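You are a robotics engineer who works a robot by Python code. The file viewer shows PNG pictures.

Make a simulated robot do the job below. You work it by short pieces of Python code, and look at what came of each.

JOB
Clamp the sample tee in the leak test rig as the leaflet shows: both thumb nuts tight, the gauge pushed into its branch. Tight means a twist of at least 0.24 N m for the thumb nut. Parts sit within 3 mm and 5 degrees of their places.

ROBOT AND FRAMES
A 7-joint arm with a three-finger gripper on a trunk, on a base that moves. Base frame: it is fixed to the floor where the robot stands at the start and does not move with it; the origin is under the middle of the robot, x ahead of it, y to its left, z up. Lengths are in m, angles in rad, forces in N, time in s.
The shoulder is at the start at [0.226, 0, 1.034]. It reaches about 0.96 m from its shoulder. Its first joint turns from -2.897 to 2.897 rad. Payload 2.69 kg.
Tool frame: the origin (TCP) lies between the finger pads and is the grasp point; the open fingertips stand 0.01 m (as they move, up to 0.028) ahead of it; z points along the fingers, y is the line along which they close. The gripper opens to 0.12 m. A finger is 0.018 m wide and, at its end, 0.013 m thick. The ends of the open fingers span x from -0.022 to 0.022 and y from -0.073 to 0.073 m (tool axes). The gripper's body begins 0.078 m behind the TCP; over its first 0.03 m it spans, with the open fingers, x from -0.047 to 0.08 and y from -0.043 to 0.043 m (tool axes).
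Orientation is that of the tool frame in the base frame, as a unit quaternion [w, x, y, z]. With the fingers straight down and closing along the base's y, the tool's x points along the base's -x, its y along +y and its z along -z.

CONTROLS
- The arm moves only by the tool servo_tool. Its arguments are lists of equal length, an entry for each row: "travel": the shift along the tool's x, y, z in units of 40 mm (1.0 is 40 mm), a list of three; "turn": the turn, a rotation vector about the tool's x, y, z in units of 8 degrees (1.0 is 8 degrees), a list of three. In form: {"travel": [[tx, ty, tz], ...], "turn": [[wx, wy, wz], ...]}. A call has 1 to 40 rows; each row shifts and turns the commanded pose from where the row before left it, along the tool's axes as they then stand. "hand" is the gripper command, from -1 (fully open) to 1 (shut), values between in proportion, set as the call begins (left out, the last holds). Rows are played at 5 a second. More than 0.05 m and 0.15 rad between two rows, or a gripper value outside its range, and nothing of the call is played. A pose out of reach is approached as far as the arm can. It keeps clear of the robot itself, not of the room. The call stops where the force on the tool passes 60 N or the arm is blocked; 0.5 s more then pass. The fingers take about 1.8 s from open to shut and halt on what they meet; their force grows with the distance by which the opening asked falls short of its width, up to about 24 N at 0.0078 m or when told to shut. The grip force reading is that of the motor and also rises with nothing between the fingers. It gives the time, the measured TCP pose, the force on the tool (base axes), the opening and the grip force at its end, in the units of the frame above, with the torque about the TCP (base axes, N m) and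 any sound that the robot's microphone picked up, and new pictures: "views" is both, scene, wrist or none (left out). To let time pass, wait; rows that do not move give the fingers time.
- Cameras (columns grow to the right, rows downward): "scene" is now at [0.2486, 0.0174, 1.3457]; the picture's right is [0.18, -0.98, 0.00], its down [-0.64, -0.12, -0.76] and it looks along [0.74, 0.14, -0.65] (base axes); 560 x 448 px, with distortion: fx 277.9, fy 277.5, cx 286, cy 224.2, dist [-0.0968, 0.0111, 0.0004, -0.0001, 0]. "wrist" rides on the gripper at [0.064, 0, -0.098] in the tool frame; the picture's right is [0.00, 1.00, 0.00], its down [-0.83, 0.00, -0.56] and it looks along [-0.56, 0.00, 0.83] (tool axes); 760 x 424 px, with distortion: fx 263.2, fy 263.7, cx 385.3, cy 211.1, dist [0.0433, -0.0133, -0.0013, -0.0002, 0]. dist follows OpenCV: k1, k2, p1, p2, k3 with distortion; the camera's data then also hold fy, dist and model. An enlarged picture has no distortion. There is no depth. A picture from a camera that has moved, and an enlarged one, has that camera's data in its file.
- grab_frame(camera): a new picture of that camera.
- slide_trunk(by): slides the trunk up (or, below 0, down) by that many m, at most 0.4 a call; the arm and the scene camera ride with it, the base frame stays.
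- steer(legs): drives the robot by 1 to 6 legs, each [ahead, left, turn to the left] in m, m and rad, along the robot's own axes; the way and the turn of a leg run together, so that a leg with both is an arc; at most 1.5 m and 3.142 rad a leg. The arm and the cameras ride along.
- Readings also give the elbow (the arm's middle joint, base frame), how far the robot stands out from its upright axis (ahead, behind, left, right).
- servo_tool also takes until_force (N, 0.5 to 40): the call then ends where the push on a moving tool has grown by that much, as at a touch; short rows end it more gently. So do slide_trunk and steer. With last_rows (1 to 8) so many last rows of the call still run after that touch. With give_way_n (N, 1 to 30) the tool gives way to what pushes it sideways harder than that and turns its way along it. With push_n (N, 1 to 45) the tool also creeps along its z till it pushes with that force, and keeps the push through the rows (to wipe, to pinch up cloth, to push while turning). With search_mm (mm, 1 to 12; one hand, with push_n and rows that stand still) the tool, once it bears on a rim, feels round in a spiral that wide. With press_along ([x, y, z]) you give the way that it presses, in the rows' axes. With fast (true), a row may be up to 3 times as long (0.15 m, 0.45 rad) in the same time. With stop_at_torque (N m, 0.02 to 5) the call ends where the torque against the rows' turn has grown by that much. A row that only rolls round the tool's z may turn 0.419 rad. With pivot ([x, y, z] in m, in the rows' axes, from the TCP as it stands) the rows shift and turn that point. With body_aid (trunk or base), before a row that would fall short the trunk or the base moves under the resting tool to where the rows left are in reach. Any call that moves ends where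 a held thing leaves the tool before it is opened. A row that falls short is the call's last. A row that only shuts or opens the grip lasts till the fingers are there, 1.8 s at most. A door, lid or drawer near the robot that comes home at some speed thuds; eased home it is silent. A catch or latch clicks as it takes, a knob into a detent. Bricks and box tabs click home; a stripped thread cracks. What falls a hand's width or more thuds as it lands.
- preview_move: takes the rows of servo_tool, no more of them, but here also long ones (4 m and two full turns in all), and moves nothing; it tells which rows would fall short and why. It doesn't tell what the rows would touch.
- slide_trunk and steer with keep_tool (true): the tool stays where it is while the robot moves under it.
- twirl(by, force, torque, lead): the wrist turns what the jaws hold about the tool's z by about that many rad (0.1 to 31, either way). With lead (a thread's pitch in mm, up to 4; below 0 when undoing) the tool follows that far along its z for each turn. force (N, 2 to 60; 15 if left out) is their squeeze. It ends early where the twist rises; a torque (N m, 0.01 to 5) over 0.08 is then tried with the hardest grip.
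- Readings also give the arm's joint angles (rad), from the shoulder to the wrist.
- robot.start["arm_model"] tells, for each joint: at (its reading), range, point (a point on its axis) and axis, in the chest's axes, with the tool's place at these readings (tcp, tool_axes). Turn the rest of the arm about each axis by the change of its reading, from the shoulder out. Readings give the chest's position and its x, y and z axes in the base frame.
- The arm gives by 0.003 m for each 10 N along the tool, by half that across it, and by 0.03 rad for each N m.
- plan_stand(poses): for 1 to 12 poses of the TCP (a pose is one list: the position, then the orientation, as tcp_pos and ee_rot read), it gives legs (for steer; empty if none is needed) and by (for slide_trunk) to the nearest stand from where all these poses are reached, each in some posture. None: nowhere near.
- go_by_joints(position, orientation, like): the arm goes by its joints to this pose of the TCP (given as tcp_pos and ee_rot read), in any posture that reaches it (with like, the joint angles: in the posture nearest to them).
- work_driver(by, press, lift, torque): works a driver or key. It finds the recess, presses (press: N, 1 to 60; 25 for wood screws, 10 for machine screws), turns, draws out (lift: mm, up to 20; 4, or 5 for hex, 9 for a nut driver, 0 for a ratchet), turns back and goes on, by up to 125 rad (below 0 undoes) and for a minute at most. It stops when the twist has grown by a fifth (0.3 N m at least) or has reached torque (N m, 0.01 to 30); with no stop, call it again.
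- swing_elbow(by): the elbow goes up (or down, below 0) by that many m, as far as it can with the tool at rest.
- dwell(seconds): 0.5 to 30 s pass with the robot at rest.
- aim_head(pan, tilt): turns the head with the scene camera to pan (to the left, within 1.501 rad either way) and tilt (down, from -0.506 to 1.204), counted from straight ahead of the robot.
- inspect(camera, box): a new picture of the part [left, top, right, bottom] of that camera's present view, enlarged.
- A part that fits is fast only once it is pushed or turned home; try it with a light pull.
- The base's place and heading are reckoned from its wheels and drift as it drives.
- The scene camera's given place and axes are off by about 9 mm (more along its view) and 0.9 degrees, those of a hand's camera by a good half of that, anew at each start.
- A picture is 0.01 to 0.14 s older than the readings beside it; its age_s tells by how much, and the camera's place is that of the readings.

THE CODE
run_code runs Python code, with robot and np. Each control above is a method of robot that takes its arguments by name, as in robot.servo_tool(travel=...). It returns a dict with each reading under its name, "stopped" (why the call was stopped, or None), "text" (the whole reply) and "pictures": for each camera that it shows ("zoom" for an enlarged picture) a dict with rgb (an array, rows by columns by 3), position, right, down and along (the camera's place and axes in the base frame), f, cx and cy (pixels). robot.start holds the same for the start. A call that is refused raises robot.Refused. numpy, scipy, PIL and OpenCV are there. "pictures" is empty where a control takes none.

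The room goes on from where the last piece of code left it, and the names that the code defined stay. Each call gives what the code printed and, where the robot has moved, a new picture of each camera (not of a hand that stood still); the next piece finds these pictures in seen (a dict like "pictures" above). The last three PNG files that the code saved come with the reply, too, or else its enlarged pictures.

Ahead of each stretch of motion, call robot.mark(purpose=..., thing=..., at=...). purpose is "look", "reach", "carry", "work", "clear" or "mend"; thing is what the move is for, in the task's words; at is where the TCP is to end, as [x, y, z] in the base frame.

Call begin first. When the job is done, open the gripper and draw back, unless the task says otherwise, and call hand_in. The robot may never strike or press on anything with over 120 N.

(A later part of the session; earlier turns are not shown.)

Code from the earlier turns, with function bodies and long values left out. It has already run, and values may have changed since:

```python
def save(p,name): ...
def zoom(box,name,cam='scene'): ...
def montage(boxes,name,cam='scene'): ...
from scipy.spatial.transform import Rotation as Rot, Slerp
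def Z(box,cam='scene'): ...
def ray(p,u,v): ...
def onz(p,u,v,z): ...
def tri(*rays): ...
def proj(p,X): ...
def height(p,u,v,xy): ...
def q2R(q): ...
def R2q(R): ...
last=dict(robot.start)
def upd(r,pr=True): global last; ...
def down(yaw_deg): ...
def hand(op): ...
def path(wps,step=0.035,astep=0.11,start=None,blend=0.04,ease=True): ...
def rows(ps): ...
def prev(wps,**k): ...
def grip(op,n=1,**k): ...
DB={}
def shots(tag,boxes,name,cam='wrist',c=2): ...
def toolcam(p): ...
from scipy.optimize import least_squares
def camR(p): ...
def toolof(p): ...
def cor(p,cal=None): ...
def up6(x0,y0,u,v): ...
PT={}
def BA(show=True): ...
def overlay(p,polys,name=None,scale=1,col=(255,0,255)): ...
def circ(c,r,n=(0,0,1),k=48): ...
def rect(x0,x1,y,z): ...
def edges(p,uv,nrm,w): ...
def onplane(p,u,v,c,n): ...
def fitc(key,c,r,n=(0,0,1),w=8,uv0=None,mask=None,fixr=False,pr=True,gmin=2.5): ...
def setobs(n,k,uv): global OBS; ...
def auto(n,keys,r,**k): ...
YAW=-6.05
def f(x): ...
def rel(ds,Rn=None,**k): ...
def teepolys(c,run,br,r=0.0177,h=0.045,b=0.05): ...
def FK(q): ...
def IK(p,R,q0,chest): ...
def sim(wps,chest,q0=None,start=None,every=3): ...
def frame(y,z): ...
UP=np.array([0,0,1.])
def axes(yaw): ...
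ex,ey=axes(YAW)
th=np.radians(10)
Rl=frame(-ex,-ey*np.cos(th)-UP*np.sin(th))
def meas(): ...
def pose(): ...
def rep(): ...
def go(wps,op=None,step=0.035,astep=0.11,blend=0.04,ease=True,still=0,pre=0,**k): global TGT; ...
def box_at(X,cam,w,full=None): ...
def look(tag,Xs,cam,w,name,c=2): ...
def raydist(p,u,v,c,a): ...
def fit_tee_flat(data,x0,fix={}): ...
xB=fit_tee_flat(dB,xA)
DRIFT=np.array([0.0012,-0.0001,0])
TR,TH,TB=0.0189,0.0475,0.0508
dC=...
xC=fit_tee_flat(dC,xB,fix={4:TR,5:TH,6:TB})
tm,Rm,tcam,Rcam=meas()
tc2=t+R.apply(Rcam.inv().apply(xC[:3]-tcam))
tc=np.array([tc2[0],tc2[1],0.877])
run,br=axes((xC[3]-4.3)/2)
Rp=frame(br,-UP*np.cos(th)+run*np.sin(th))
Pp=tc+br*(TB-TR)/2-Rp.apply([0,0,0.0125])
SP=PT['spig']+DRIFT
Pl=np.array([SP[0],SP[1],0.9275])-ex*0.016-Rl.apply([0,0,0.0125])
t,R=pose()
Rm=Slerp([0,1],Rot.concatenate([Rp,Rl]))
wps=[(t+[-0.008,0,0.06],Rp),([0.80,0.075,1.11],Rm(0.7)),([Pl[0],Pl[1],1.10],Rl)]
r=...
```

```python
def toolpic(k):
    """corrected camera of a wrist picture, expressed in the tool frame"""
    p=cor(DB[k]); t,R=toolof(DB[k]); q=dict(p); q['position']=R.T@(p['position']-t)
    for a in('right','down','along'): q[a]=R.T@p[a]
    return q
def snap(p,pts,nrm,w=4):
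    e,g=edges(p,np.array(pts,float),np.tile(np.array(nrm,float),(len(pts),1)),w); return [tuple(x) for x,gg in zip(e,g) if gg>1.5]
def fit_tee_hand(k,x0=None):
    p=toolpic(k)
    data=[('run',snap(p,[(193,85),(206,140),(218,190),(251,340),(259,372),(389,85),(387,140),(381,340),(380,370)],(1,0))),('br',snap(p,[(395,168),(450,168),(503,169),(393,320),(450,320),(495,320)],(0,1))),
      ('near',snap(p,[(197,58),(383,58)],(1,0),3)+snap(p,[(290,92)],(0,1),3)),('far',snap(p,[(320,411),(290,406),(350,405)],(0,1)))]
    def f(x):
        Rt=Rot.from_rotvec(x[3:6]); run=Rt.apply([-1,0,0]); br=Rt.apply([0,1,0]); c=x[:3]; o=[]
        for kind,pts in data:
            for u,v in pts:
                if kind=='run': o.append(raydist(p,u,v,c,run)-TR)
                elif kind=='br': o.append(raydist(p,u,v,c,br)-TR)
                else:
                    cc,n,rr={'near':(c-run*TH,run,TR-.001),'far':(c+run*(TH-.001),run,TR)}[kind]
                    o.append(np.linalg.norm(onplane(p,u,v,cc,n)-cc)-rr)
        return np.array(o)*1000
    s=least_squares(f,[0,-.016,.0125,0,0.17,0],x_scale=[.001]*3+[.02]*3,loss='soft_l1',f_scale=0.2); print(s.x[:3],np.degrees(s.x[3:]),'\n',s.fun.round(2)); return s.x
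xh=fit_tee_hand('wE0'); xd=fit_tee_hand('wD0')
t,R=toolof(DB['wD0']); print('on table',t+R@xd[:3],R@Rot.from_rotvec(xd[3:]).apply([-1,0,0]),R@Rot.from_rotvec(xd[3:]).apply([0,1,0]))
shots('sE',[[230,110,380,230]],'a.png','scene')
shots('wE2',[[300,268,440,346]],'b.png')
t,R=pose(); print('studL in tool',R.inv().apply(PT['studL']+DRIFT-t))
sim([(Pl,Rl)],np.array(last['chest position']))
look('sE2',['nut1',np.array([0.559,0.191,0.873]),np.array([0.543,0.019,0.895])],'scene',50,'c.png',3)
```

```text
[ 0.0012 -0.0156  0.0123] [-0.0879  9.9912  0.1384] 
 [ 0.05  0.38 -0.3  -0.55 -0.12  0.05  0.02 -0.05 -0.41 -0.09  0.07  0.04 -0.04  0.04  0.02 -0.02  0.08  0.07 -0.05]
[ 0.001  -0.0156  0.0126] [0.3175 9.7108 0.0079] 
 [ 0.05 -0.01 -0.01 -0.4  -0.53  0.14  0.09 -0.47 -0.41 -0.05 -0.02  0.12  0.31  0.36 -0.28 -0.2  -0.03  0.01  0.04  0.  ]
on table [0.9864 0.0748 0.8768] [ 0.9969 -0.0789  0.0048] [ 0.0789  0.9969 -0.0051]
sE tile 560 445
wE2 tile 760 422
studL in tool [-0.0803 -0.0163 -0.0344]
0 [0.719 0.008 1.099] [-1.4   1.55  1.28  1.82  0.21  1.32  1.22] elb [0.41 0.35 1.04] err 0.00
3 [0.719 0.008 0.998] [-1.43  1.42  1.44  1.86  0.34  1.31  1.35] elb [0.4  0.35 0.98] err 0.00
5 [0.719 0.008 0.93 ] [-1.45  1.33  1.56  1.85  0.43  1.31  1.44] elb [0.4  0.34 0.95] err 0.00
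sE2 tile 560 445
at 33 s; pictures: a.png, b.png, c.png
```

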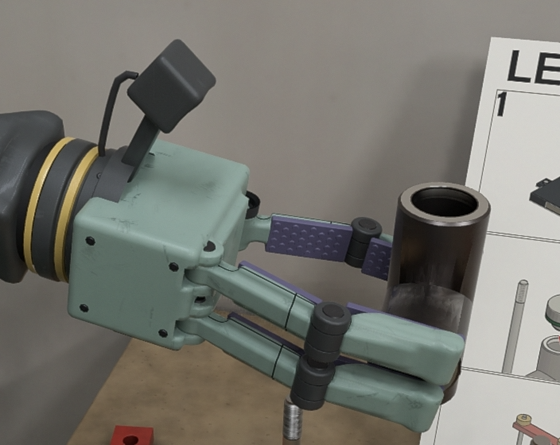

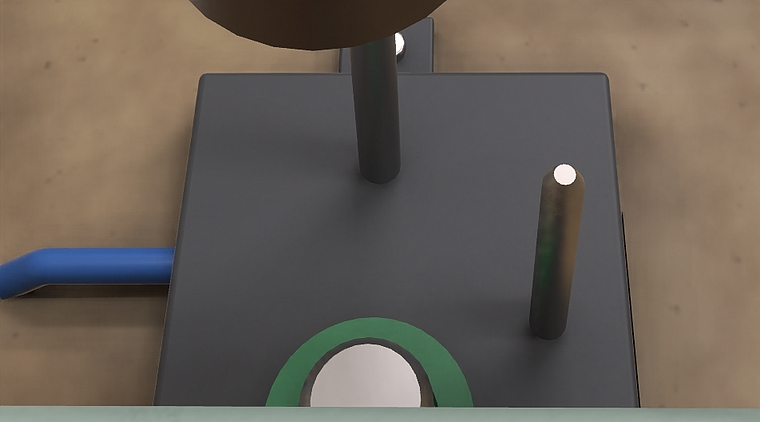

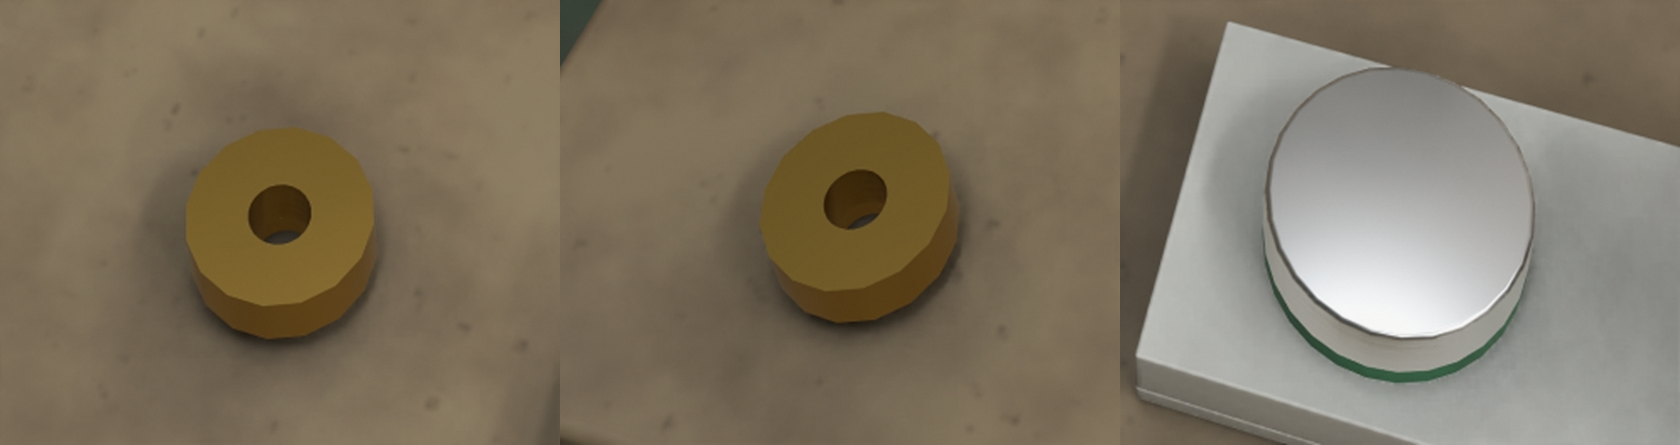

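```python
TEEC=np.array([0.0011,-0.0156,0.0124]); TEEB=TEEC+TH*Rot.from_rotvec([0,np.radians(9.9),0]).apply([-1,0,0])
P1=np.array([SP[0],SP[1],0.910])-Rl.apply(TEEB); print(P1)
r=go([(P1,Rl)],step=0.02); rep()
shots('wF',[[270,210,470,322],[200,70,580,282]],'a.png')
shots('sF',[[270,190,390,286]],'b.png','scene')
```

```text
[0.7193 0.0076 0.9586]
t 35.7 tcp [0.7199, 0.009, 0.9585] q [-0.476, -0.513, 0.571, -0.429] F [0.7, -0.6, -6.1] T [0.07, 0.03, 0.01] gap 0.0687 gf 24.3 
  j [-1.438, 1.372, 1.51, 1.85, 0.394, 1.307, 1.405] elb [0.4022, 0.3479, 0.9655] stop None ["joints allow a turn about the tool's z of: [2.094, -2.967]"]
  meas [0.7206 0.0084 0.9585] z [-0.1036 -0.9785 -0.1784] y [-0.9945  0.1045  0.0039]
wF tile 760 422
sF tile 560 445
at 36 s; pictures: scene, wrist, a.png, b.png
```

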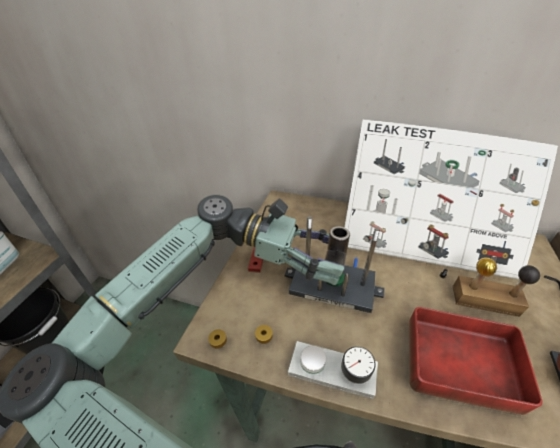

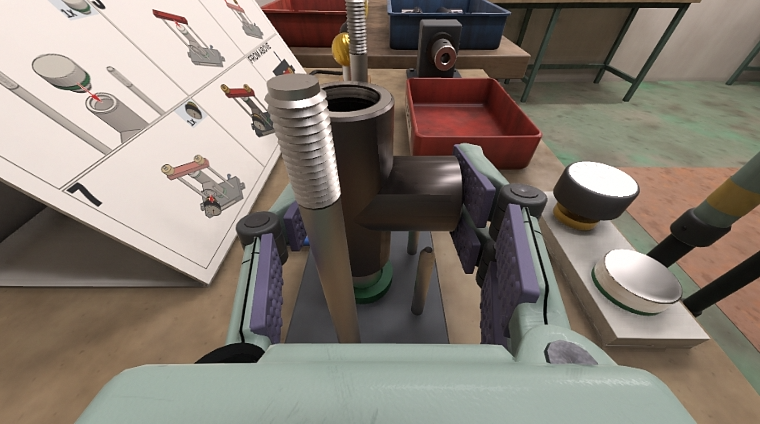

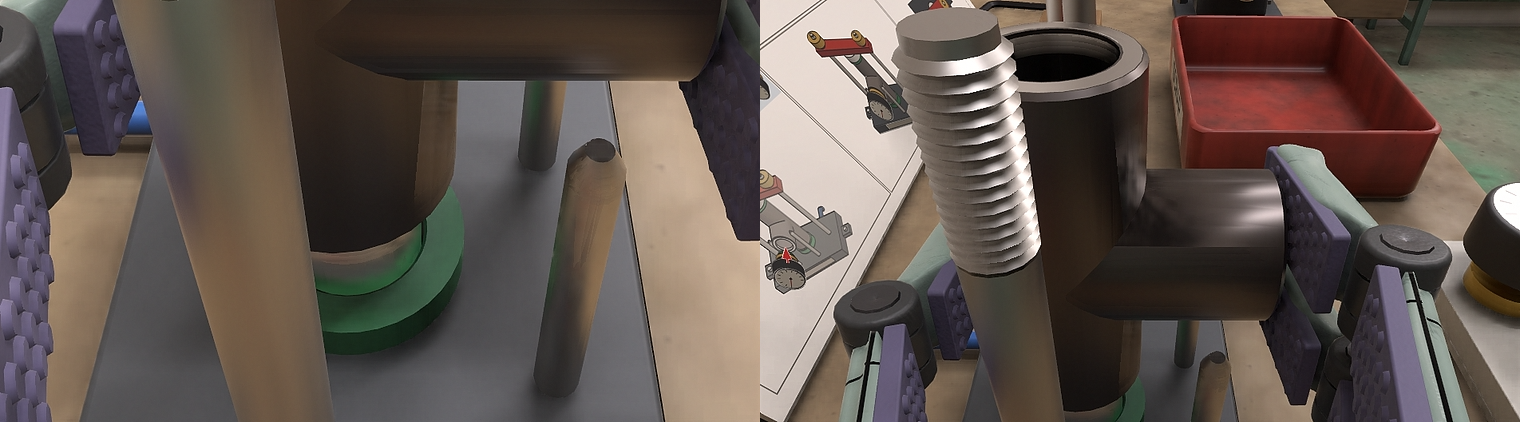

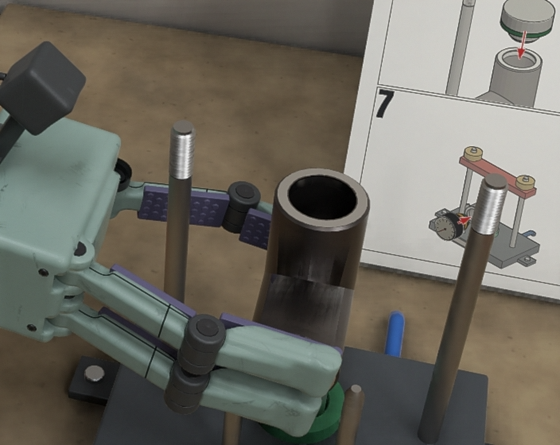

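```python
def locate(obs,sp=0.001,sr=0.002,pr=True):
    """tool pose that fits known world points seen in wrist pictures taken at this rest"""
    t0,R0=pose(); TP={k:toolpic(k) for k,_,_ in obs}
    def f(x):
        R=Rot.from_rotvec(x[3:])*R0; o=[]
        for k,X,uv in obs:
            Xt=R.inv().apply(X-t0-x[:3]); p=TP[k]; o+=list((proj(p,Xt)[0]-uv)/p['f']*((Xt-p['position'])@p['along'])/0.0003)
        return np.r_[o,x[:3]/sp,x[3:]/sr]
    s=least_squares(f,np.zeros(6),x_scale=.001)
    if pr: print('locate d mm',s.x[:3]*1000,'mrad',s.x[3:]*1000,'res mm',(s.fun[:-6]*.3).round(2))
    return t0+s.x[:3],Rot.from_rotvec(s.x[3:])*R0
W=lambda n:PT[n]+DRIFT
def atz(X,z): return np.array([X[0],X[1],z])
t,R=locate([('wF1',W('studL'),(187,24)),('wF0',W('pinL'),(599,150)),('wF0',atz(W('pinL'),.873),(555,380)),('wF0',atz(W('pinR'),.873),(537,157))],sp=.002)
print('tee bottom - spigot',(t+R.apply(TEEB)-SP)*1000); top=t+R.apply(2*TEEC-TEEB); print('top',top)
fitc('sF0',top,0.0141,w=5); fitc('sF0',top,0.0179,w=4)
p=cor(DB['sF0']); print(onz(p,183,127,1.0264)-W('studL'),onz(p,495,181,1.0264)-W('studR'),onz(p,94,372,PT['earL'][2])-W('earL'),onz(p,356,389,PT['pinR'][2])-W('pinR'))
shots('wF2',[[520,140,700,240],[560,235,720,324]],'a.png')
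```

```text
locate d mm [-0.1306  2.8175 -1.8465] mrad [-0.3447  2.1137 -0.6302] res mm [-0.31  0.03  0.    0.26  0.22 -0.52  0.1   0.3 ]
tee bottom - spigot [ 0.2301  3.1884 12.8743]
top [ 0.734  -0.0034  1.0031]
sF0 c [ 0.7333 -0.0036  1.0031] r 0.0136 n 121 med 0.00 mm uv [321.9 196.5]
sF0 c [ 0.7332 -0.0036  1.0031] r 0.0178 n 112 med 0.09 mm uv [322.  196.5]
[-0.0011 -0.      0.    ] [-0.001   0.0006  0.    ] [0.0003 0.0002 0.    ] [-0.0001 -0.0001  0.    ]
wF2 tile 760 422
at 36 s; pictures: a.png
```

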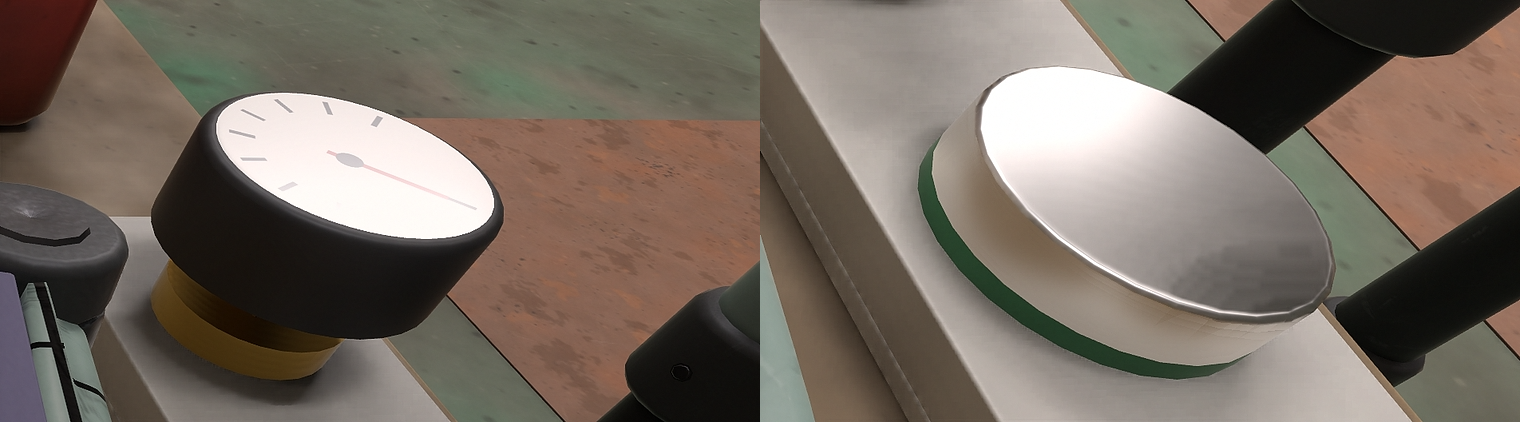

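```python
LOC_F=(t,R)
r=rel([[-0.0001,-0.003,-0.007],[-0.0001,-0.003,-0.033]],step=0.003,blend=0.002,ease=False,until_force=8); rep()
shots('wG',[[270,210,470,322],[200,0,580,212]],'a.png')
shots('sG',[[270,200,390,296]],'b.png','scene')
```

```text
t 38.7 tcp [0.7189, 0.006, 0.9317] q [-0.478, -0.51, 0.57, -0.432] F [-1.3, 0.9, -3.2] T [0.01, 0.05, -0.02] gap 0.0687 gf 24.0 
  j [-1.442, 1.328, 1.55, 1.845, 0.429, 1.304, 1.442] elb [0.3963, 0.3406, 0.9497] stop stopped in row 12: the force on the tool changed by as much as was asked; the commanded pose now lies on the row's line, as far along as the tool got ["joints allow a turn about the tool's z of: [2.094, -5.236]", "stopped in row 12: the force on the tool changed by as much as was asked; the commanded pose now lies on the row's line, as far along as the tool got"]
  meas [0.7193 0.0053 0.9317] z [-0.104  -0.9802 -0.1684] y [-0.9944  0.1056 -0.0005]
wG tile 760 422
sG tile 560 445
at 39 s; pictures: scene, wrist, a.png, b.png
```

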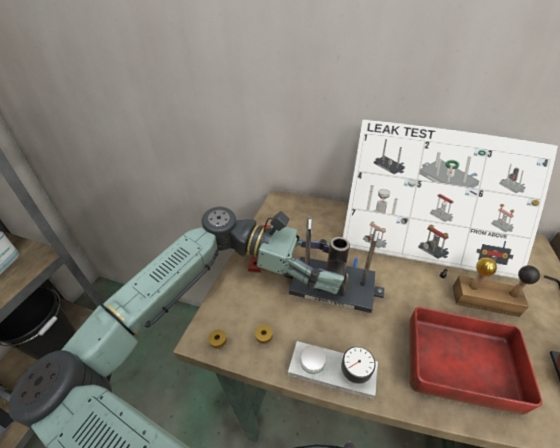

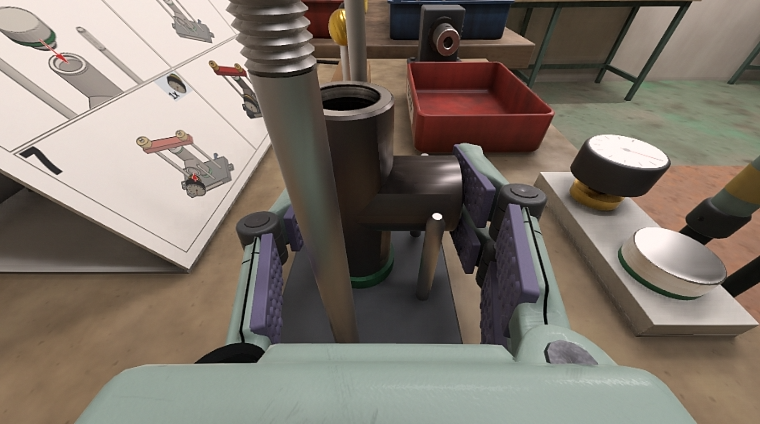

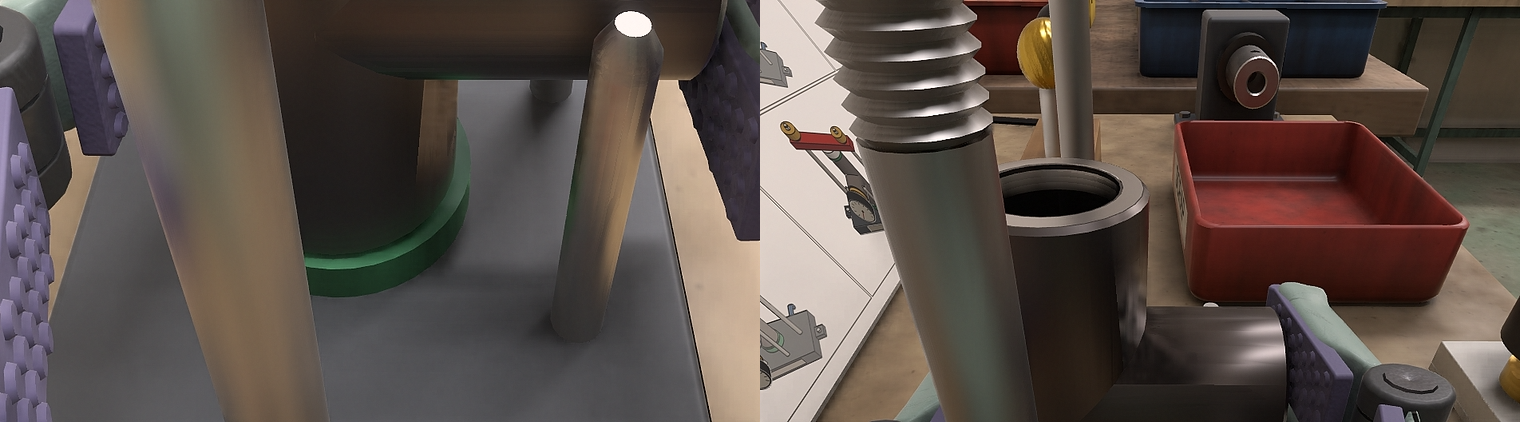

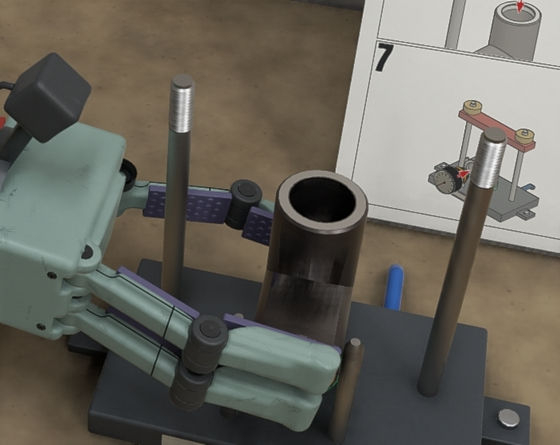

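```python
fitc('sG0',atz(SP,0.976),0.0136,w=5)
def shifted(k,d):
    p=cor(DB[k]); p['position']=p['position']+d; return p
def locpic(k,loc):
    p=toolpic(k); t,R=loc; p['position']=t+R.apply(p['position'])
    for a in('right','down','along'): p[a]=R.apply(p[a])
    return p
c,r_,u1=fitc('sA20',[.543,.019,.89],0.0205,uv0=(265,196),w=6)
c,r_,u2=fitc('sE22',[.543,.019,.89],0.0205,uv0=(281,200),w=6)
c,r_,u3=fitc('wF21',[.543,.019,.89],0.0205,uv0=(385,180),w=12)
X,e=tri(ray(shifted('sA20',DRIFT),*u1),ray(cor(DB['sE22']),*u2),ray(locpic('wF21',LOC_F),*u3)); print('cap top',X,e); CAP=X
p=locpic('wF21',LOC_F)
def cylz(p,u,v,c,r):
    zs=np.arange(0.85,0.93,0.0002); d=[np.linalg.norm(onz(p,u,v,z)[:2]-c[:2])-r for z in zs]; return [round(zs[i],4) for i in range(len(zs)-1) if d[i]*d[i+1]<0]
print('cap r',raydist(p,185,135,CAP,UP),raydist(p,530,335,CAP,UP),'green top',cylz(p,300,325,CAP,.021),'green bottom',cylz(p,300,343,CAP,.021))
p=locpic('wF20',LOC_F)
G,e=tri(ray(shifted('sA21',DRIFT),267,201),ray(cor(DB['sB5']),270,215),ray(p,349,160)); print('gauge',G,e)
print('gauge r',raydist(p,172,155,G,UP),raydist(p,468,270,G,UP),'dial bottom',cylz(p,260,315,G,.025),'collar r',raydist(p,157,280,G,UP),raydist(p,333,355,G,UP),'collar top',cylz(p,235,335,G,.018),'bottom',cylz(p,225,366,G,.018))
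N=[]
for k1,uv1,k2,uv2 in[('S0nut',(414,147),'sE20',(280,214)),('S0nut',(133,176),'sE21',(295,199))]:
    _,_,a=fitc(k1,PT['nut1'],.005,uv0=uv1,w=4); _,_,b=fitc(k2,PT['nut1'],.005,uv0=uv2,w=4); print(tri(ray(shifted(k1,DRIFT),*a),ray(cor(DB[k2]),*b))); N.append(onz(cor(DB[k2]),*b,0.873))
print(N)
```

```text
sG0 c [ 0.7342 -0.0069  0.976 ] r 0.0137 n 121 med 0.01 mm uv [321.8 198.8]
sA20 c [0.5477 0.0189 0.89  ] r 0.0206 n 98 med 0.07 mm uv [262.7 195.1]
sE22 c [0.5494 0.0185 0.89  ] r 0.0205 n 88 med 0.11 mm uv [280.5 195.3]
wF21 c [0.5499 0.0149 0.89  ] r 0.0204 n 117 med 0.07 mm uv [387.6 181.6]
cap top [0.5498 0.0184 0.8891] [0.0005, 0.0001, 0.0005]
cap r 0.021121155714185075 0.02127947787599073 green top [np.float64(0.877)] green bottom [np.float64(0.874)]
gauge [ 0.5423 -0.0513  0.9156] [0.0002, 0.0003, 0.0005]
gauge r 0.026771772783571735 0.02466607800104269 dial bottom [np.float64(0.8602), np.float64(0.894)] collar r 0.017454244823716387 0.016663945241131146 collar top [np.float64(0.8572), np.float64(0.8826)] bottom [np.float64(0.8748)]
S0nut c [0.5853 0.1113 0.873 ] r 0.0053 n 121 med 0.00 mm uv [413.8 146.5]
sE20 c [0.5865 0.1111 0.873 ] r 0.0053 n 121 med 0.00 mm uv [279.3 213.9]
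(array([0.5865, 0.1111, 0.873 ]), [0.0001, 0.0001])
S0nut c [0.5606 0.1913 0.873 ] r 0.0053 n 121 med 0.00 mm uv [132.4 175.5]
sE21 c [0.5618 0.1911 0.873 ] r 0.0053 n 121 med 0.00 mm uv [294.9 198.8]
(array([0.562 , 0.1912, 0.8726]), [0.0, 0.0])
[array([0.5864, 0.1111, 0.873 ]), array([0.5618, 0.1911, 0.873 ])]
at 39 s; pictures: none, as the robot has not moved
```

```python
t,R=pose(); Rc=down(90+YAW); Sl=Slerp([0,1],Rot.concatenate([R,Rc]))
w1=t-R.apply([0,0,0.115])+[0,0,0.01]
wps=[(w1,R),([0.63,0.115,0.99],Sl(0.45)),([0.5498,0.0184,0.975],Rc),([0.5498,0.0184,0.945],Rc)]
r=prev(wps,blend=0.025); sim(wps,np.array(last['chest position']),every=5)
if 'every row is in reach' in r['text']:
    robot.mark(purpose='clear',thing='sample tee',at=[float(x) for x in w1])
    r=grip(0.084)
    r=go([(w1,R)],step=0.03); rep()
    shots('sH',[[280,210,390,298]],'a.png','scene')
```

```text
19 rows
every row is in reach
0 [0.719 0.005 0.932] [-1.44  1.33  1.55  1.84  0.43  1.31  1.44] elb [0.4  0.34 0.95] err 0.00
5 [0.702 0.117 0.969] [-1.53  1.49  1.46  1.69  0.42  1.57  1.44] elb [0.37 0.36 1.01] err 0.00
10 [0.62  0.102 0.988] [-1.74  1.78  1.31  2.08  0.61  1.49  1.29] elb [0.29 0.35 1.12] err 0.00
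15 [0.563 0.034 0.977] [-1.77  2.13  1.06  2.45  0.75  1.35  0.92] elb [0.29 0.3  1.24] err 0.00
17 [0.55  0.018 0.945] [-1.63  2.13  1.1   2.54  0.87  1.35  0.72] elb [0.33 0.3  1.24] err 0.71
t 39.8 tcp [0.7189, 0.0052, 0.9318] q [-0.476, -0.512, 0.572, -0.429] F [-0.1, 0.7, 0.3] T [0.03, 0.03, 0.03] gap 0.0836 gf 0.1 
  j [-1.44, 1.332, 1.552, 1.845, 0.433, 1.304, 1.438] elb [0.401, 0.3458, 0.9529] stop None ['mean force: [0.08, 0.11, -0.33]', "joints allow a turn about the tool's z of: [2.094, -5.236]"]
t 41.5 tcp [0.7313, 0.1198, 0.9622] q [-0.478, -0.51, 0.569, -0.434] F [0.3, 0.1, -0.7] T [0.0, -0.01, 0.02] gap 0.0836 gf 0.1 
  j [-1.452, 1.382, 1.466, 1.562, 0.358, 1.602, 1.48] elb [0.3947, 0.3488, 0.9725] stop None ["joints allow a turn about the tool's z of: [1.92, -5.236]"]
  meas [0.7313 0.1189 0.9624] z [-0.1026 -0.9807 -0.1664] y [-0.9946  0.1042 -0.001 ]
sH tile 560 445
at 41 s; pictures: scene, wrist, a.png
```

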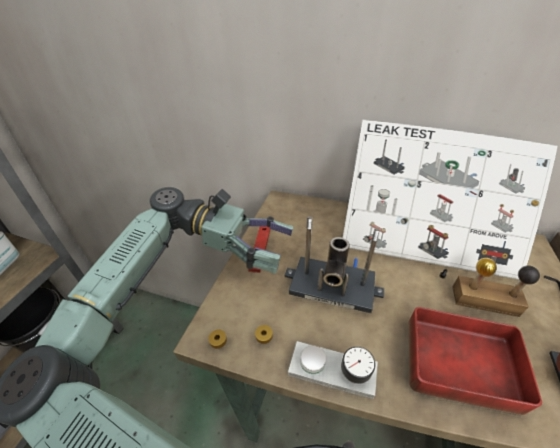

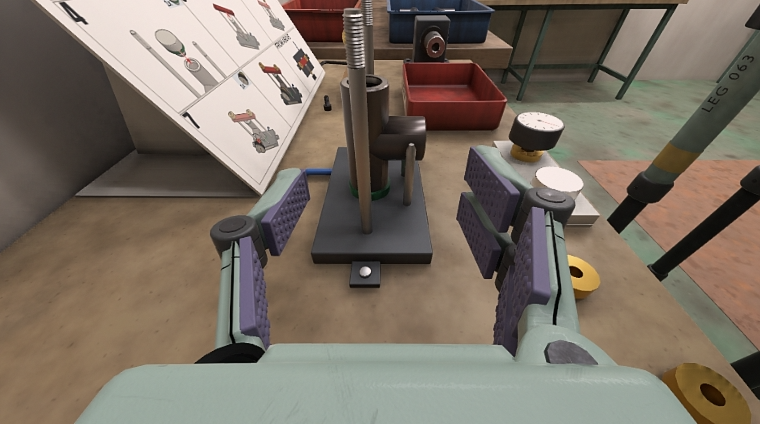

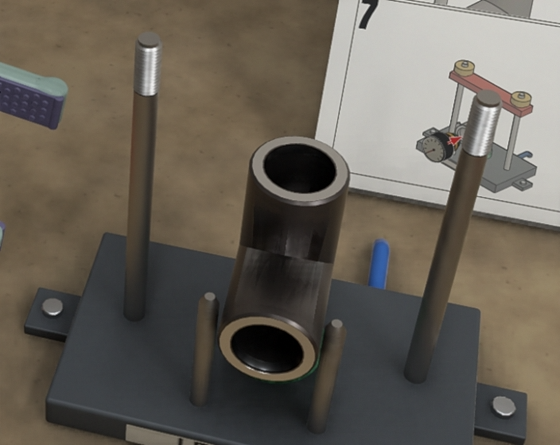

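```python
robot.mark(purpose='reach',thing='cap',at=[0.5498,0.0184,0.904])
r=upd(robot.steer(legs=[[-0.10,0,0]])); print(r['robot x, y, heading']); rep()
def drift(tag,names=('earL','earR','bh1','bh2','nut1')):
    look(tag,list(names),'scene',50,'a.png',3); D=[]
    for i,n in enumerate(names):
        try:
            c,rr,_=fitc(f'{tag}{i}',PT[n]+DRIFT,dict(earL=.0045,earR=.0045,bh1=.0056,bh2=.0056,nut1=.0053)[n],w=8); print('   ',n,(c-PT[n])*1000)
        except Exception as e: print(n,'fail')
drift('sI')
```

```text
t 42.9 tcp [0.6284, 0.1194, 0.9625] q [-0.478, -0.51, 0.569, -0.434] F [-0.3, -0.2, -0.5] T [0.0, 0.03, 0.01] gap 0.0836 gf 0.0 
  j [-1.452, 1.382, 1.468, 1.562, 0.358, 1.602, 1.48] elb [0.296, 0.3463, 0.9734] stop None []
[-0.0094, 0.001, -0.0]
  meas [0.6293 0.1186 0.9619] z [-0.1025 -0.9806 -0.167 ] y [-0.9946  0.1042 -0.0016]
sI tile 560 445
sI0 c [0.7425 0.0894 0.8664] r 0.0046 n 121 med 0.07 mm uv [279.6 219.9]
    earL [ 0.1543 -0.6335  0.    ]
sI1 c [ 0.7221 -0.1036  0.8664] r 0.0046 n 121 med 0.07 mm uv [274.3 220.9]
    earR [-0.062  -0.4714  0.    ]
sI2 c [0.7498 0.1706 0.8688] r 0.0056 n 121 med 0.06 mm uv [290.  216.2]
    bh1 [ 0.4514 -0.7347  0.    ]
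sI3 c [0.87   0.1788 0.8687] r 0.0056 n 121 med 0.07 mm uv [279.1 219.6]
    bh2 [ 0.5876 -0.7485  0.    ]
sI4 c [0.5856 0.1107 0.873 ] r 0.0053 n 121 med 0.01 mm uv [285.5 215.9]
    nut1 [ 0.4143 -0.4512  0.    ]
at 43 s; pictures: scene, wrist, a.png
```

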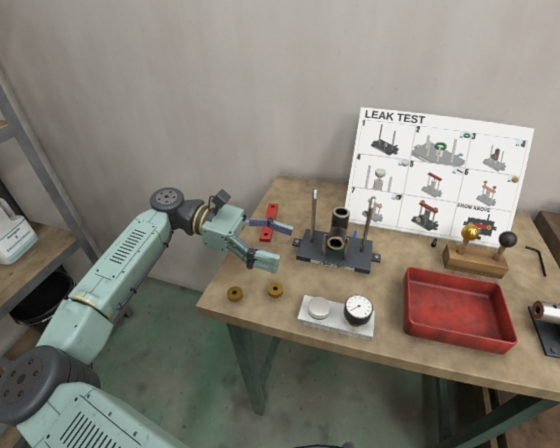

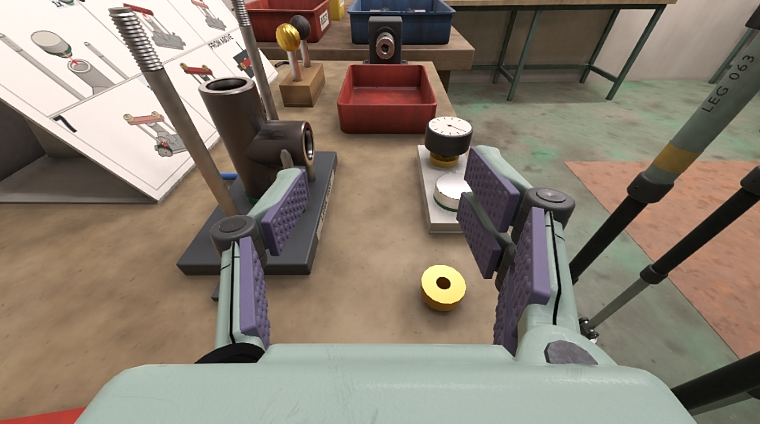

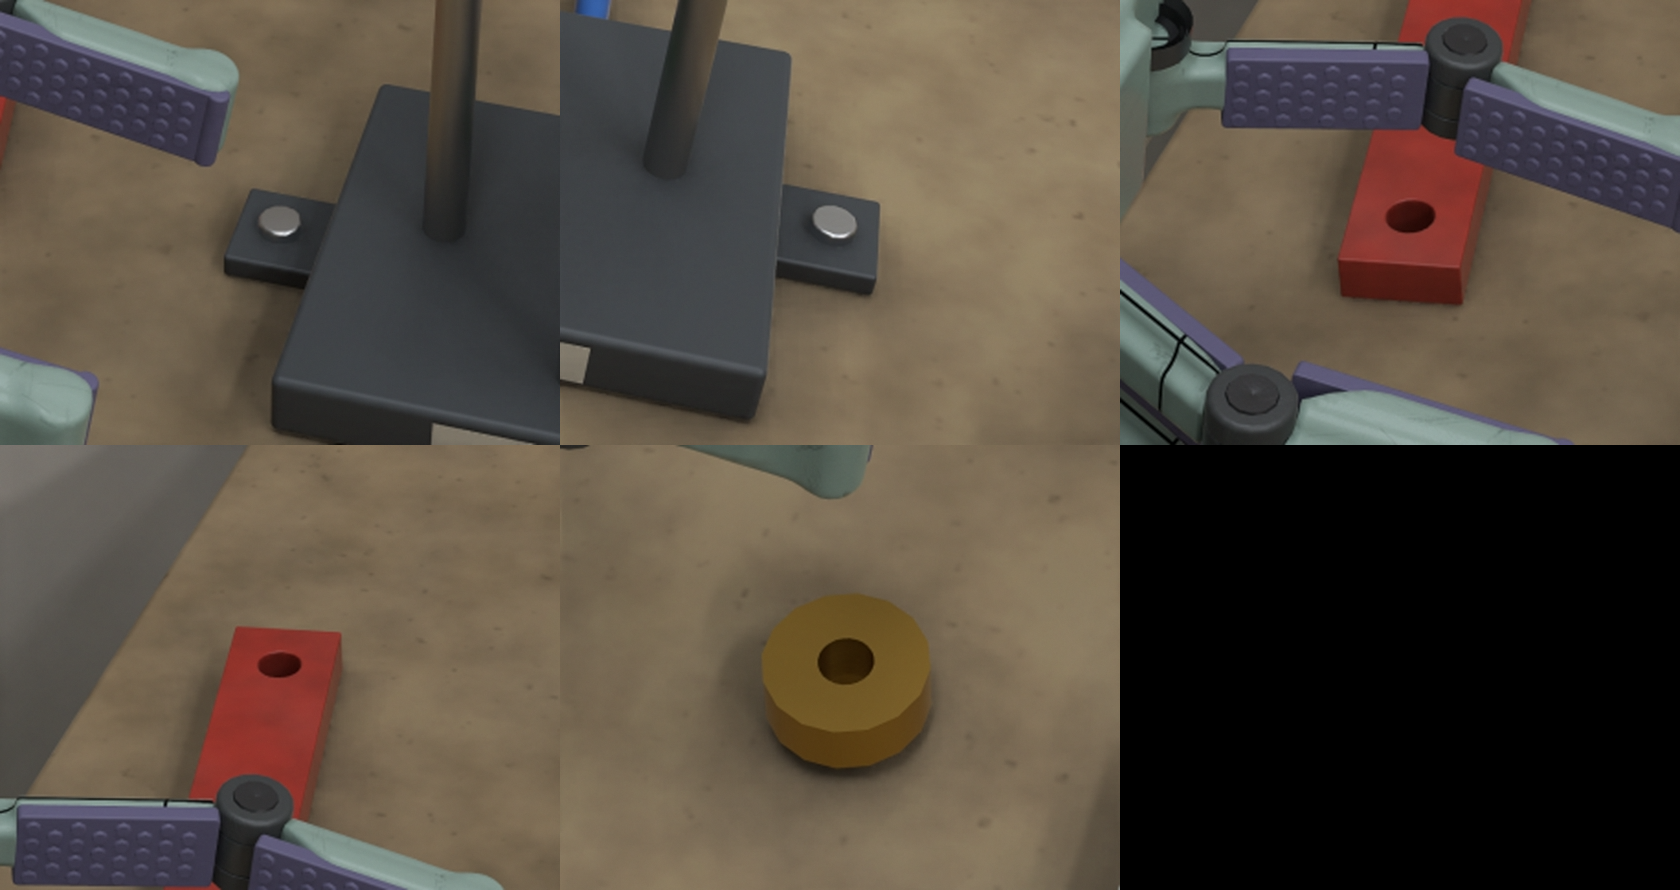

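```python
D1=DRIFT.copy(); DRIFT=np.array([0.0003,-0.0006,0])
PT['cap']=CAP-D1; PT['nut2']=N[1]-D1; PT['teetop']=np.array([0.7342,-0.0069,0.976])-D1
shots('wI',[[170,70,370,182],[380,105,520,183]],'a.png'); shots('sI2',[[305,200,375,256]],'b.png','scene')
c=W('cap')
r=go([(atz(c,0.975),Rc),(atz(c,0.945),Rc)],op=0.058,blend=0.025); rep()
look('wJ',[c,W('gauge')],'wrist',200,'c.png')
```

```text
wI tile 760 422
sI2 tile 560 445
t 46.6 tcp [0.5481, 0.0182, 0.9444] q [0.002, -0.667, 0.745, 0.0] F [-0.3, -0.5, 0.1] T [-0.04, -0.03, 0.0] gap 0.0577 gf 0.1 
  j [-1.279, 1.873, 1.248, 2.29, 1.138, 1.604, 0.613] elb [0.3439, 0.3181, 1.1519] stop None ["joints allow a turn about the tool's z of: [2.443, -0.873]"]
  meas [0.5479 0.0172 0.9441] z [ 0.0025  0.0013 -1.    ] y [-0.9945  0.1043 -0.0024]
wJ tile 760 422
at 47 s; pictures: scene, wrist, a.png, b.png, c.png
```

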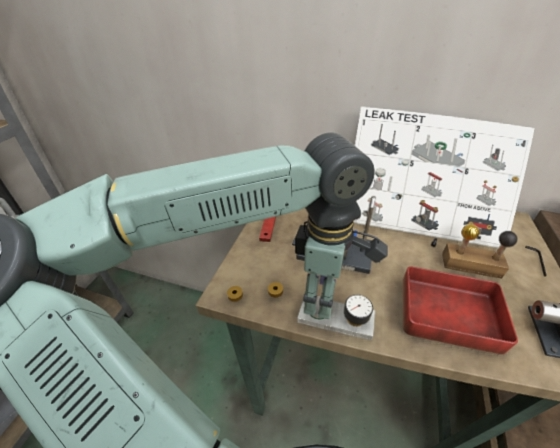

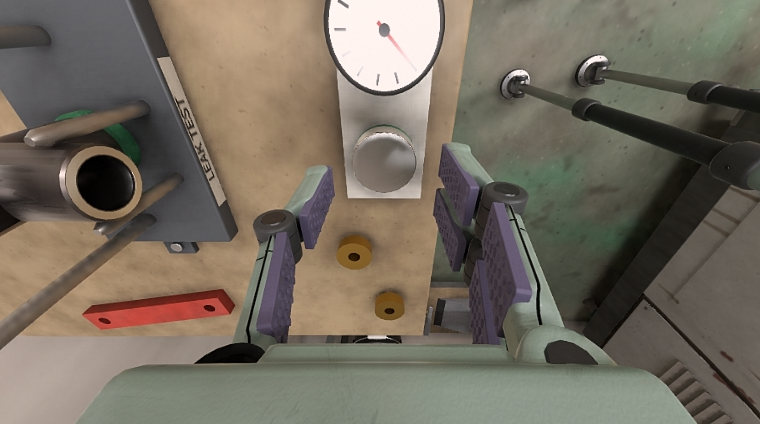

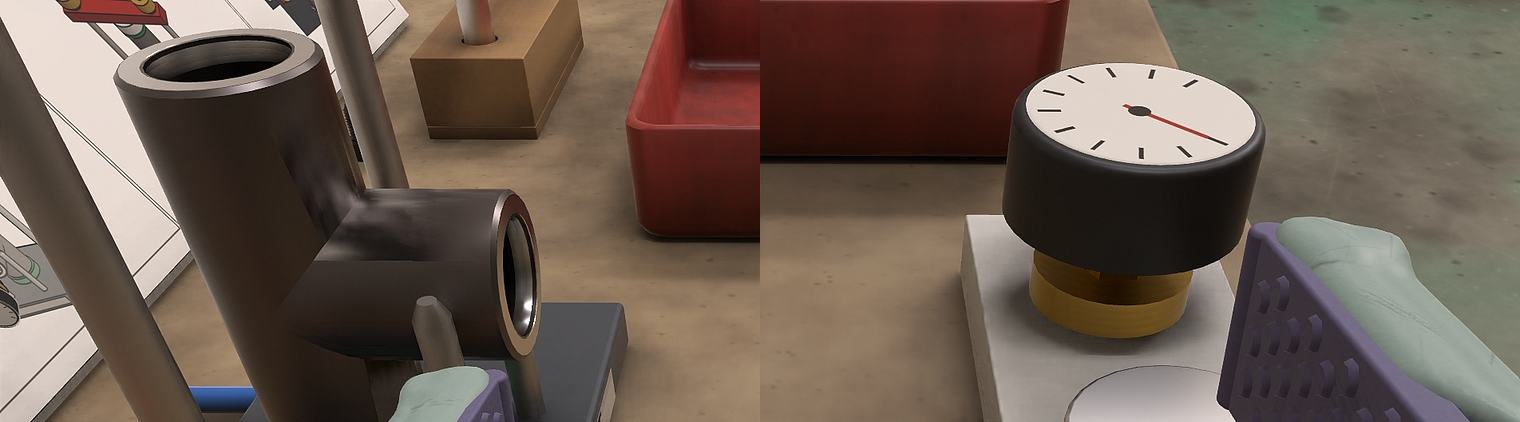

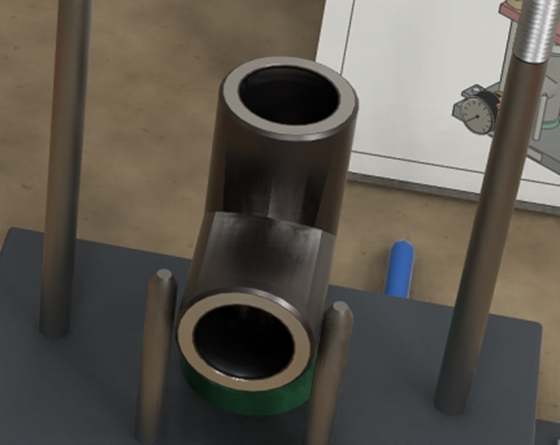

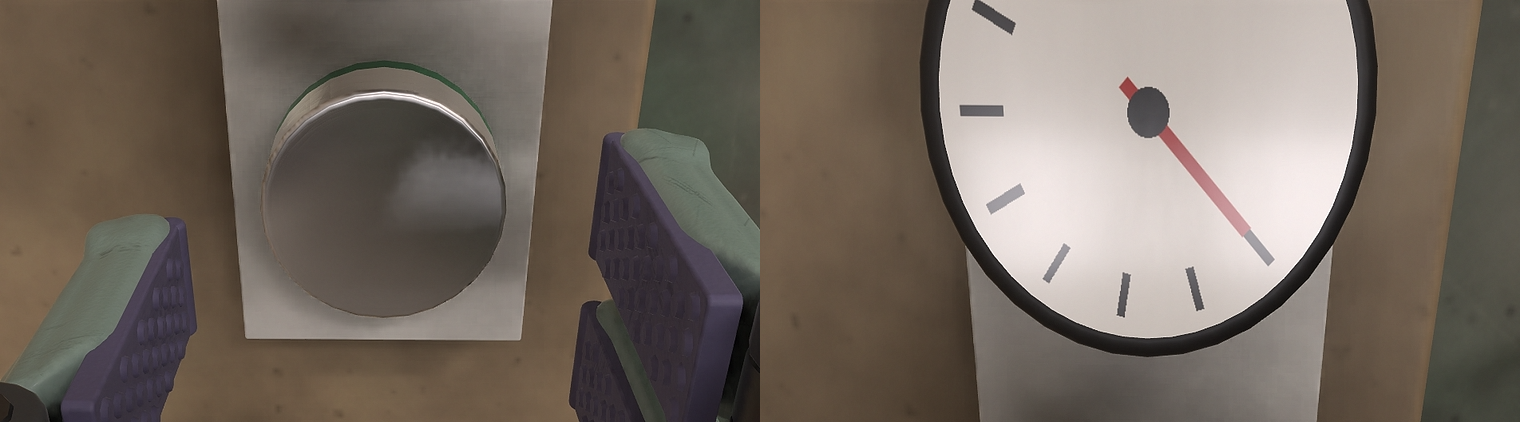

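```python
def wfit(key,X,r,**k):
    """circle fit in a wrist picture taken at this rest, moved to the fused tool pose"""
    t,R=pose(); tc_,Rc_=toolof(DB[key]); Xc=tc_+Rc_@R.inv().apply(np.array(X)-t)
    c,rr,uv=fitc(key,Xc,r,pr=False,**k); ct=Rc_.T@(c-tc_); cw=t+R.apply(ct); print(key,'world',cw,'tool',ct,'r %.4f'%rr,'uv',uv.round(1)); return cw,ct
cw,ct=wfit('wJ0',W('cap')-[0,0,0.0007],0.0211,w=8,mask=lambda u,v:v>190); print(W('cap'))
shots('wJ2',[[30,130,190,219],[300,225,426,295],[325,275,451,345],[70,255,250,355]],'a.png')
wfit('wJ21',W('nut1'),0.0053,w=6); wfit('wJ22',W('nut2'),0.0053,w=6); print(W('nut1'),W('nut2'))
c=(cw+W('cap'))/2
assert np.linalg.norm((cw-W('cap'))[:2])<0.003
r=go([(atz(c,0.9045),Rc)],step=0.02); r=grip(0.034); rep()
shots('wK',[[295,125,475,225]],'b.png')
```

```text
wJ0 world [0.5497 0.0198 0.8884] tool [-0.0022 -0.001   0.0563] r 0.0209 uv [383.2 211.2]
[0.5489 0.0179 0.8891]
wJ2 tile 760 422
wJ21 world [0.5868 0.1127 0.873 ] tool [-0.0986 -0.0281  0.0717] r 0.0053 uv [324.2 192.7]
wJ22 world [0.5621 0.1932 0.873 ] tool [-0.176   0.0049  0.0717] r 0.0053 uv [388.7 218.5]
[0.5855 0.1106 0.873 ] [0.5609 0.1906 0.873 ]
t 48.1 tcp [0.5498, 0.0193, 0.9043] q [0.001, -0.667, 0.745, 0.0] F [0.8, -0.4, -0.7] T [0.01, 0.0, -0.01] gap 0.0577 gf 0.1 
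  j [-1.274, 1.831, 1.349, 2.328, 1.236, 1.548, 0.6] elb [0.3517, 0.3211, 1.1358] stop None ["joints allow a turn about the tool's z of: [2.443, -1.396]"]
t 49.2 tcp [0.5502, 0.0185, 0.9047] q [0.001, -0.667, 0.745, 0.0] F [0.4, -0.2, 0.1] T [-0.01, 0.04, 0.02] gap 0.041 gf 20.7 
  j [-1.274, 1.831, 1.347, 2.328, 1.232, 1.55, 0.602] elb [0.3487, 0.3214, 1.1354] stop None ['mean force: [-1.38, 0.14, 0.52]', "joints allow a turn about the tool's z of: [2.443, -1.396]"]
  meas [0.5501 0.0179 0.9049] z [ 0.0015  0.001  -1.    ] y [-0.9944  0.1054 -0.0013]
wK tile 760 422
at 49 s; pictures: scene, wrist, a.png, b.png
```

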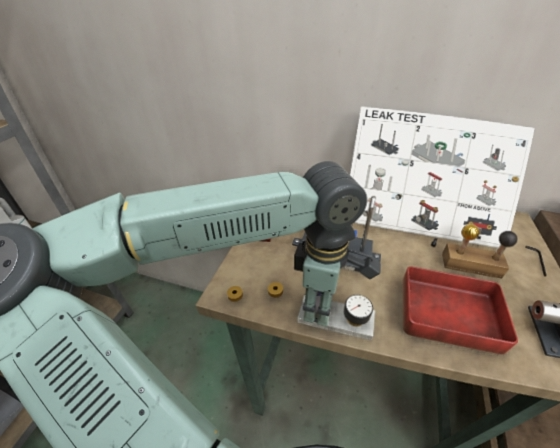

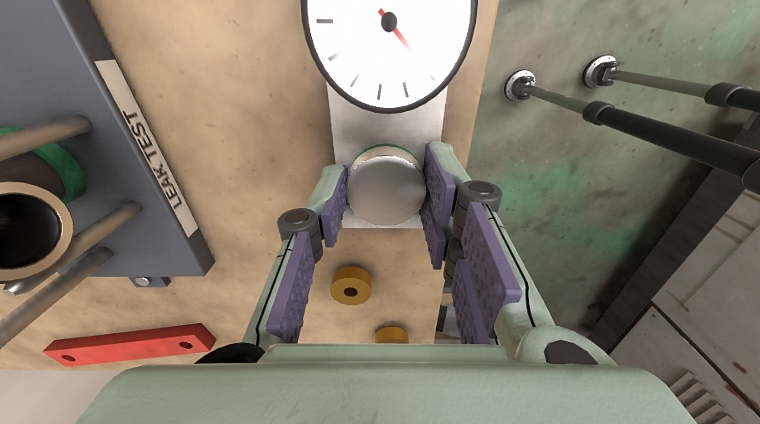

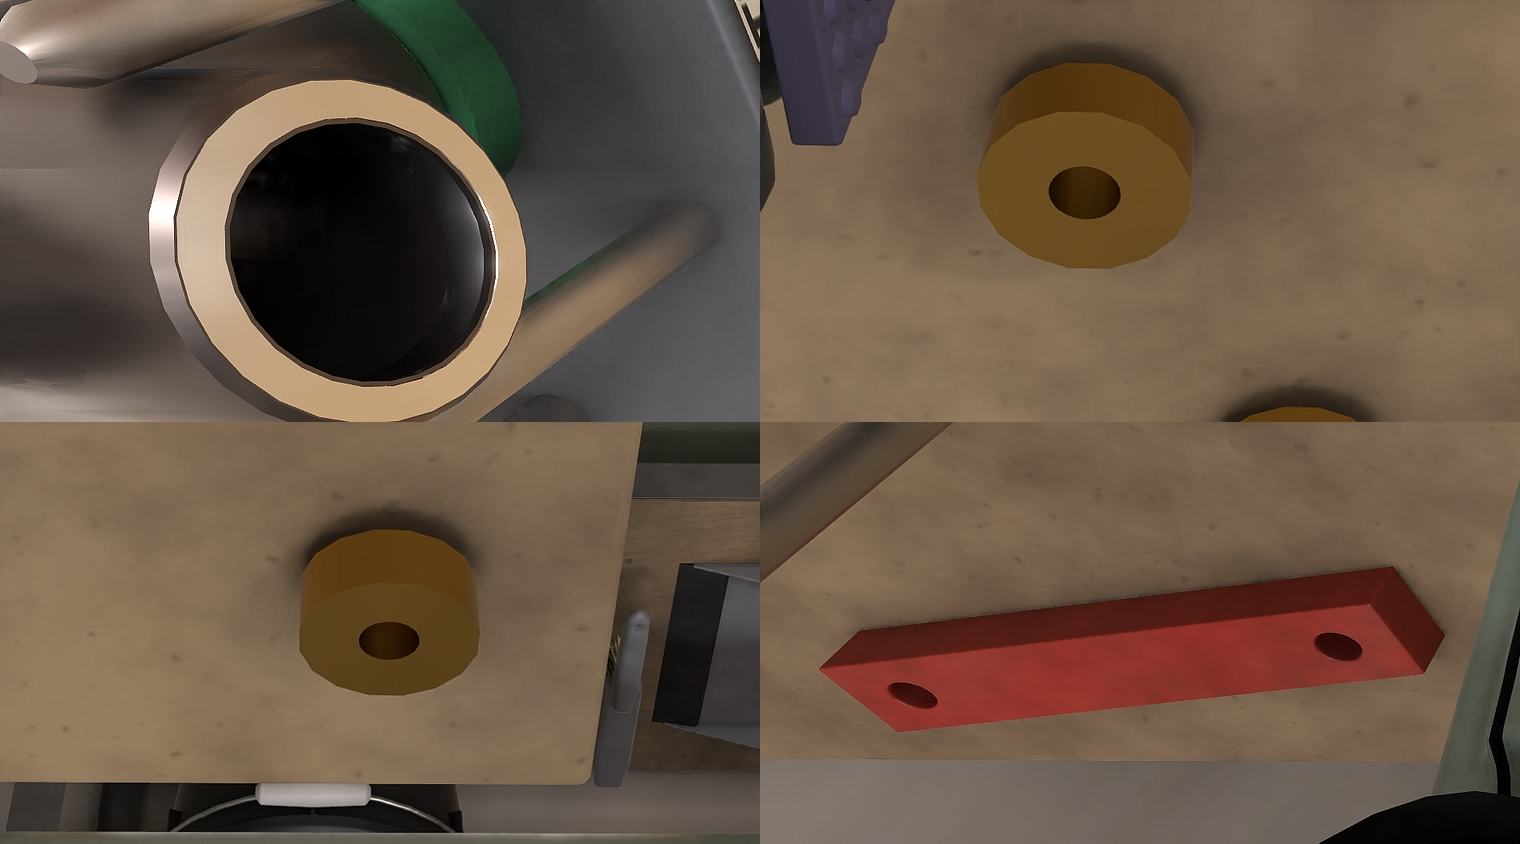

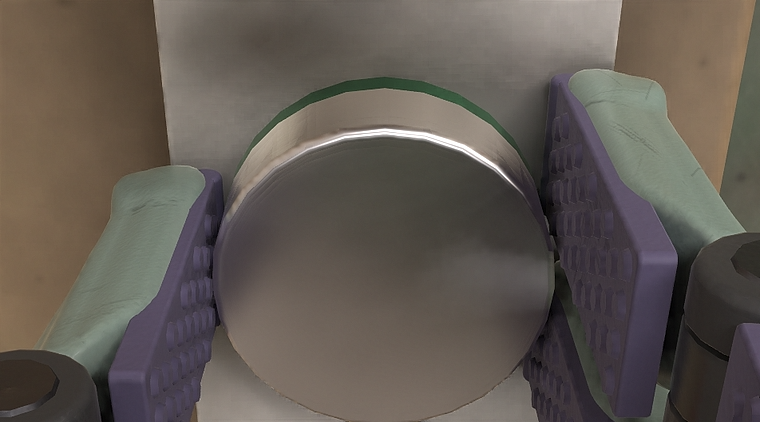

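```python
OFF=np.array([0.0012,0.002,0]); t,R=pose(); T=W('teetop')+OFF
robot.mark(purpose='carry',thing='cap',at=[float(T[0]),float(T[1]),1.007])
r=go([(t+[0,0,0.07],Rc),([0.62,0.012,1.05],Rc),(atz(T,1.055),Rc),(atz(T,1.045),Rc)],blend=0.03); rep()
shots('wL',[[295,125,475,225],[295,135,475,235],[320,0,446,70]],'a.png')
look('sL',[atz(T,1.0)],'scene',70,'b.png')
```

```text
t 51.9 tcp [0.7354, -0.0051, 1.0467] q [0.001, -0.666, 0.746, 0.0] F [-0.1, 0.2, -0.8] T [0.05, 0.02, 0.01] gap 0.041 gf 21.1 
  j [-0.824, 1.988, 1.356, 1.508, 1.161, 1.792, 0.906] elb [0.4655, 0.2142, 1.1883] stop None ["joints allow a turn about the tool's z of: [2.094, -3.84]"]
  meas [ 0.7349 -0.0059  1.0458] z [ 0.0016  0.0011 -1.    ] y [-0.9943  0.1063 -0.0014]
wL tile 760 422
sL tile 560 445
at 52 s; pictures: scene, wrist, a.png, b.png
```

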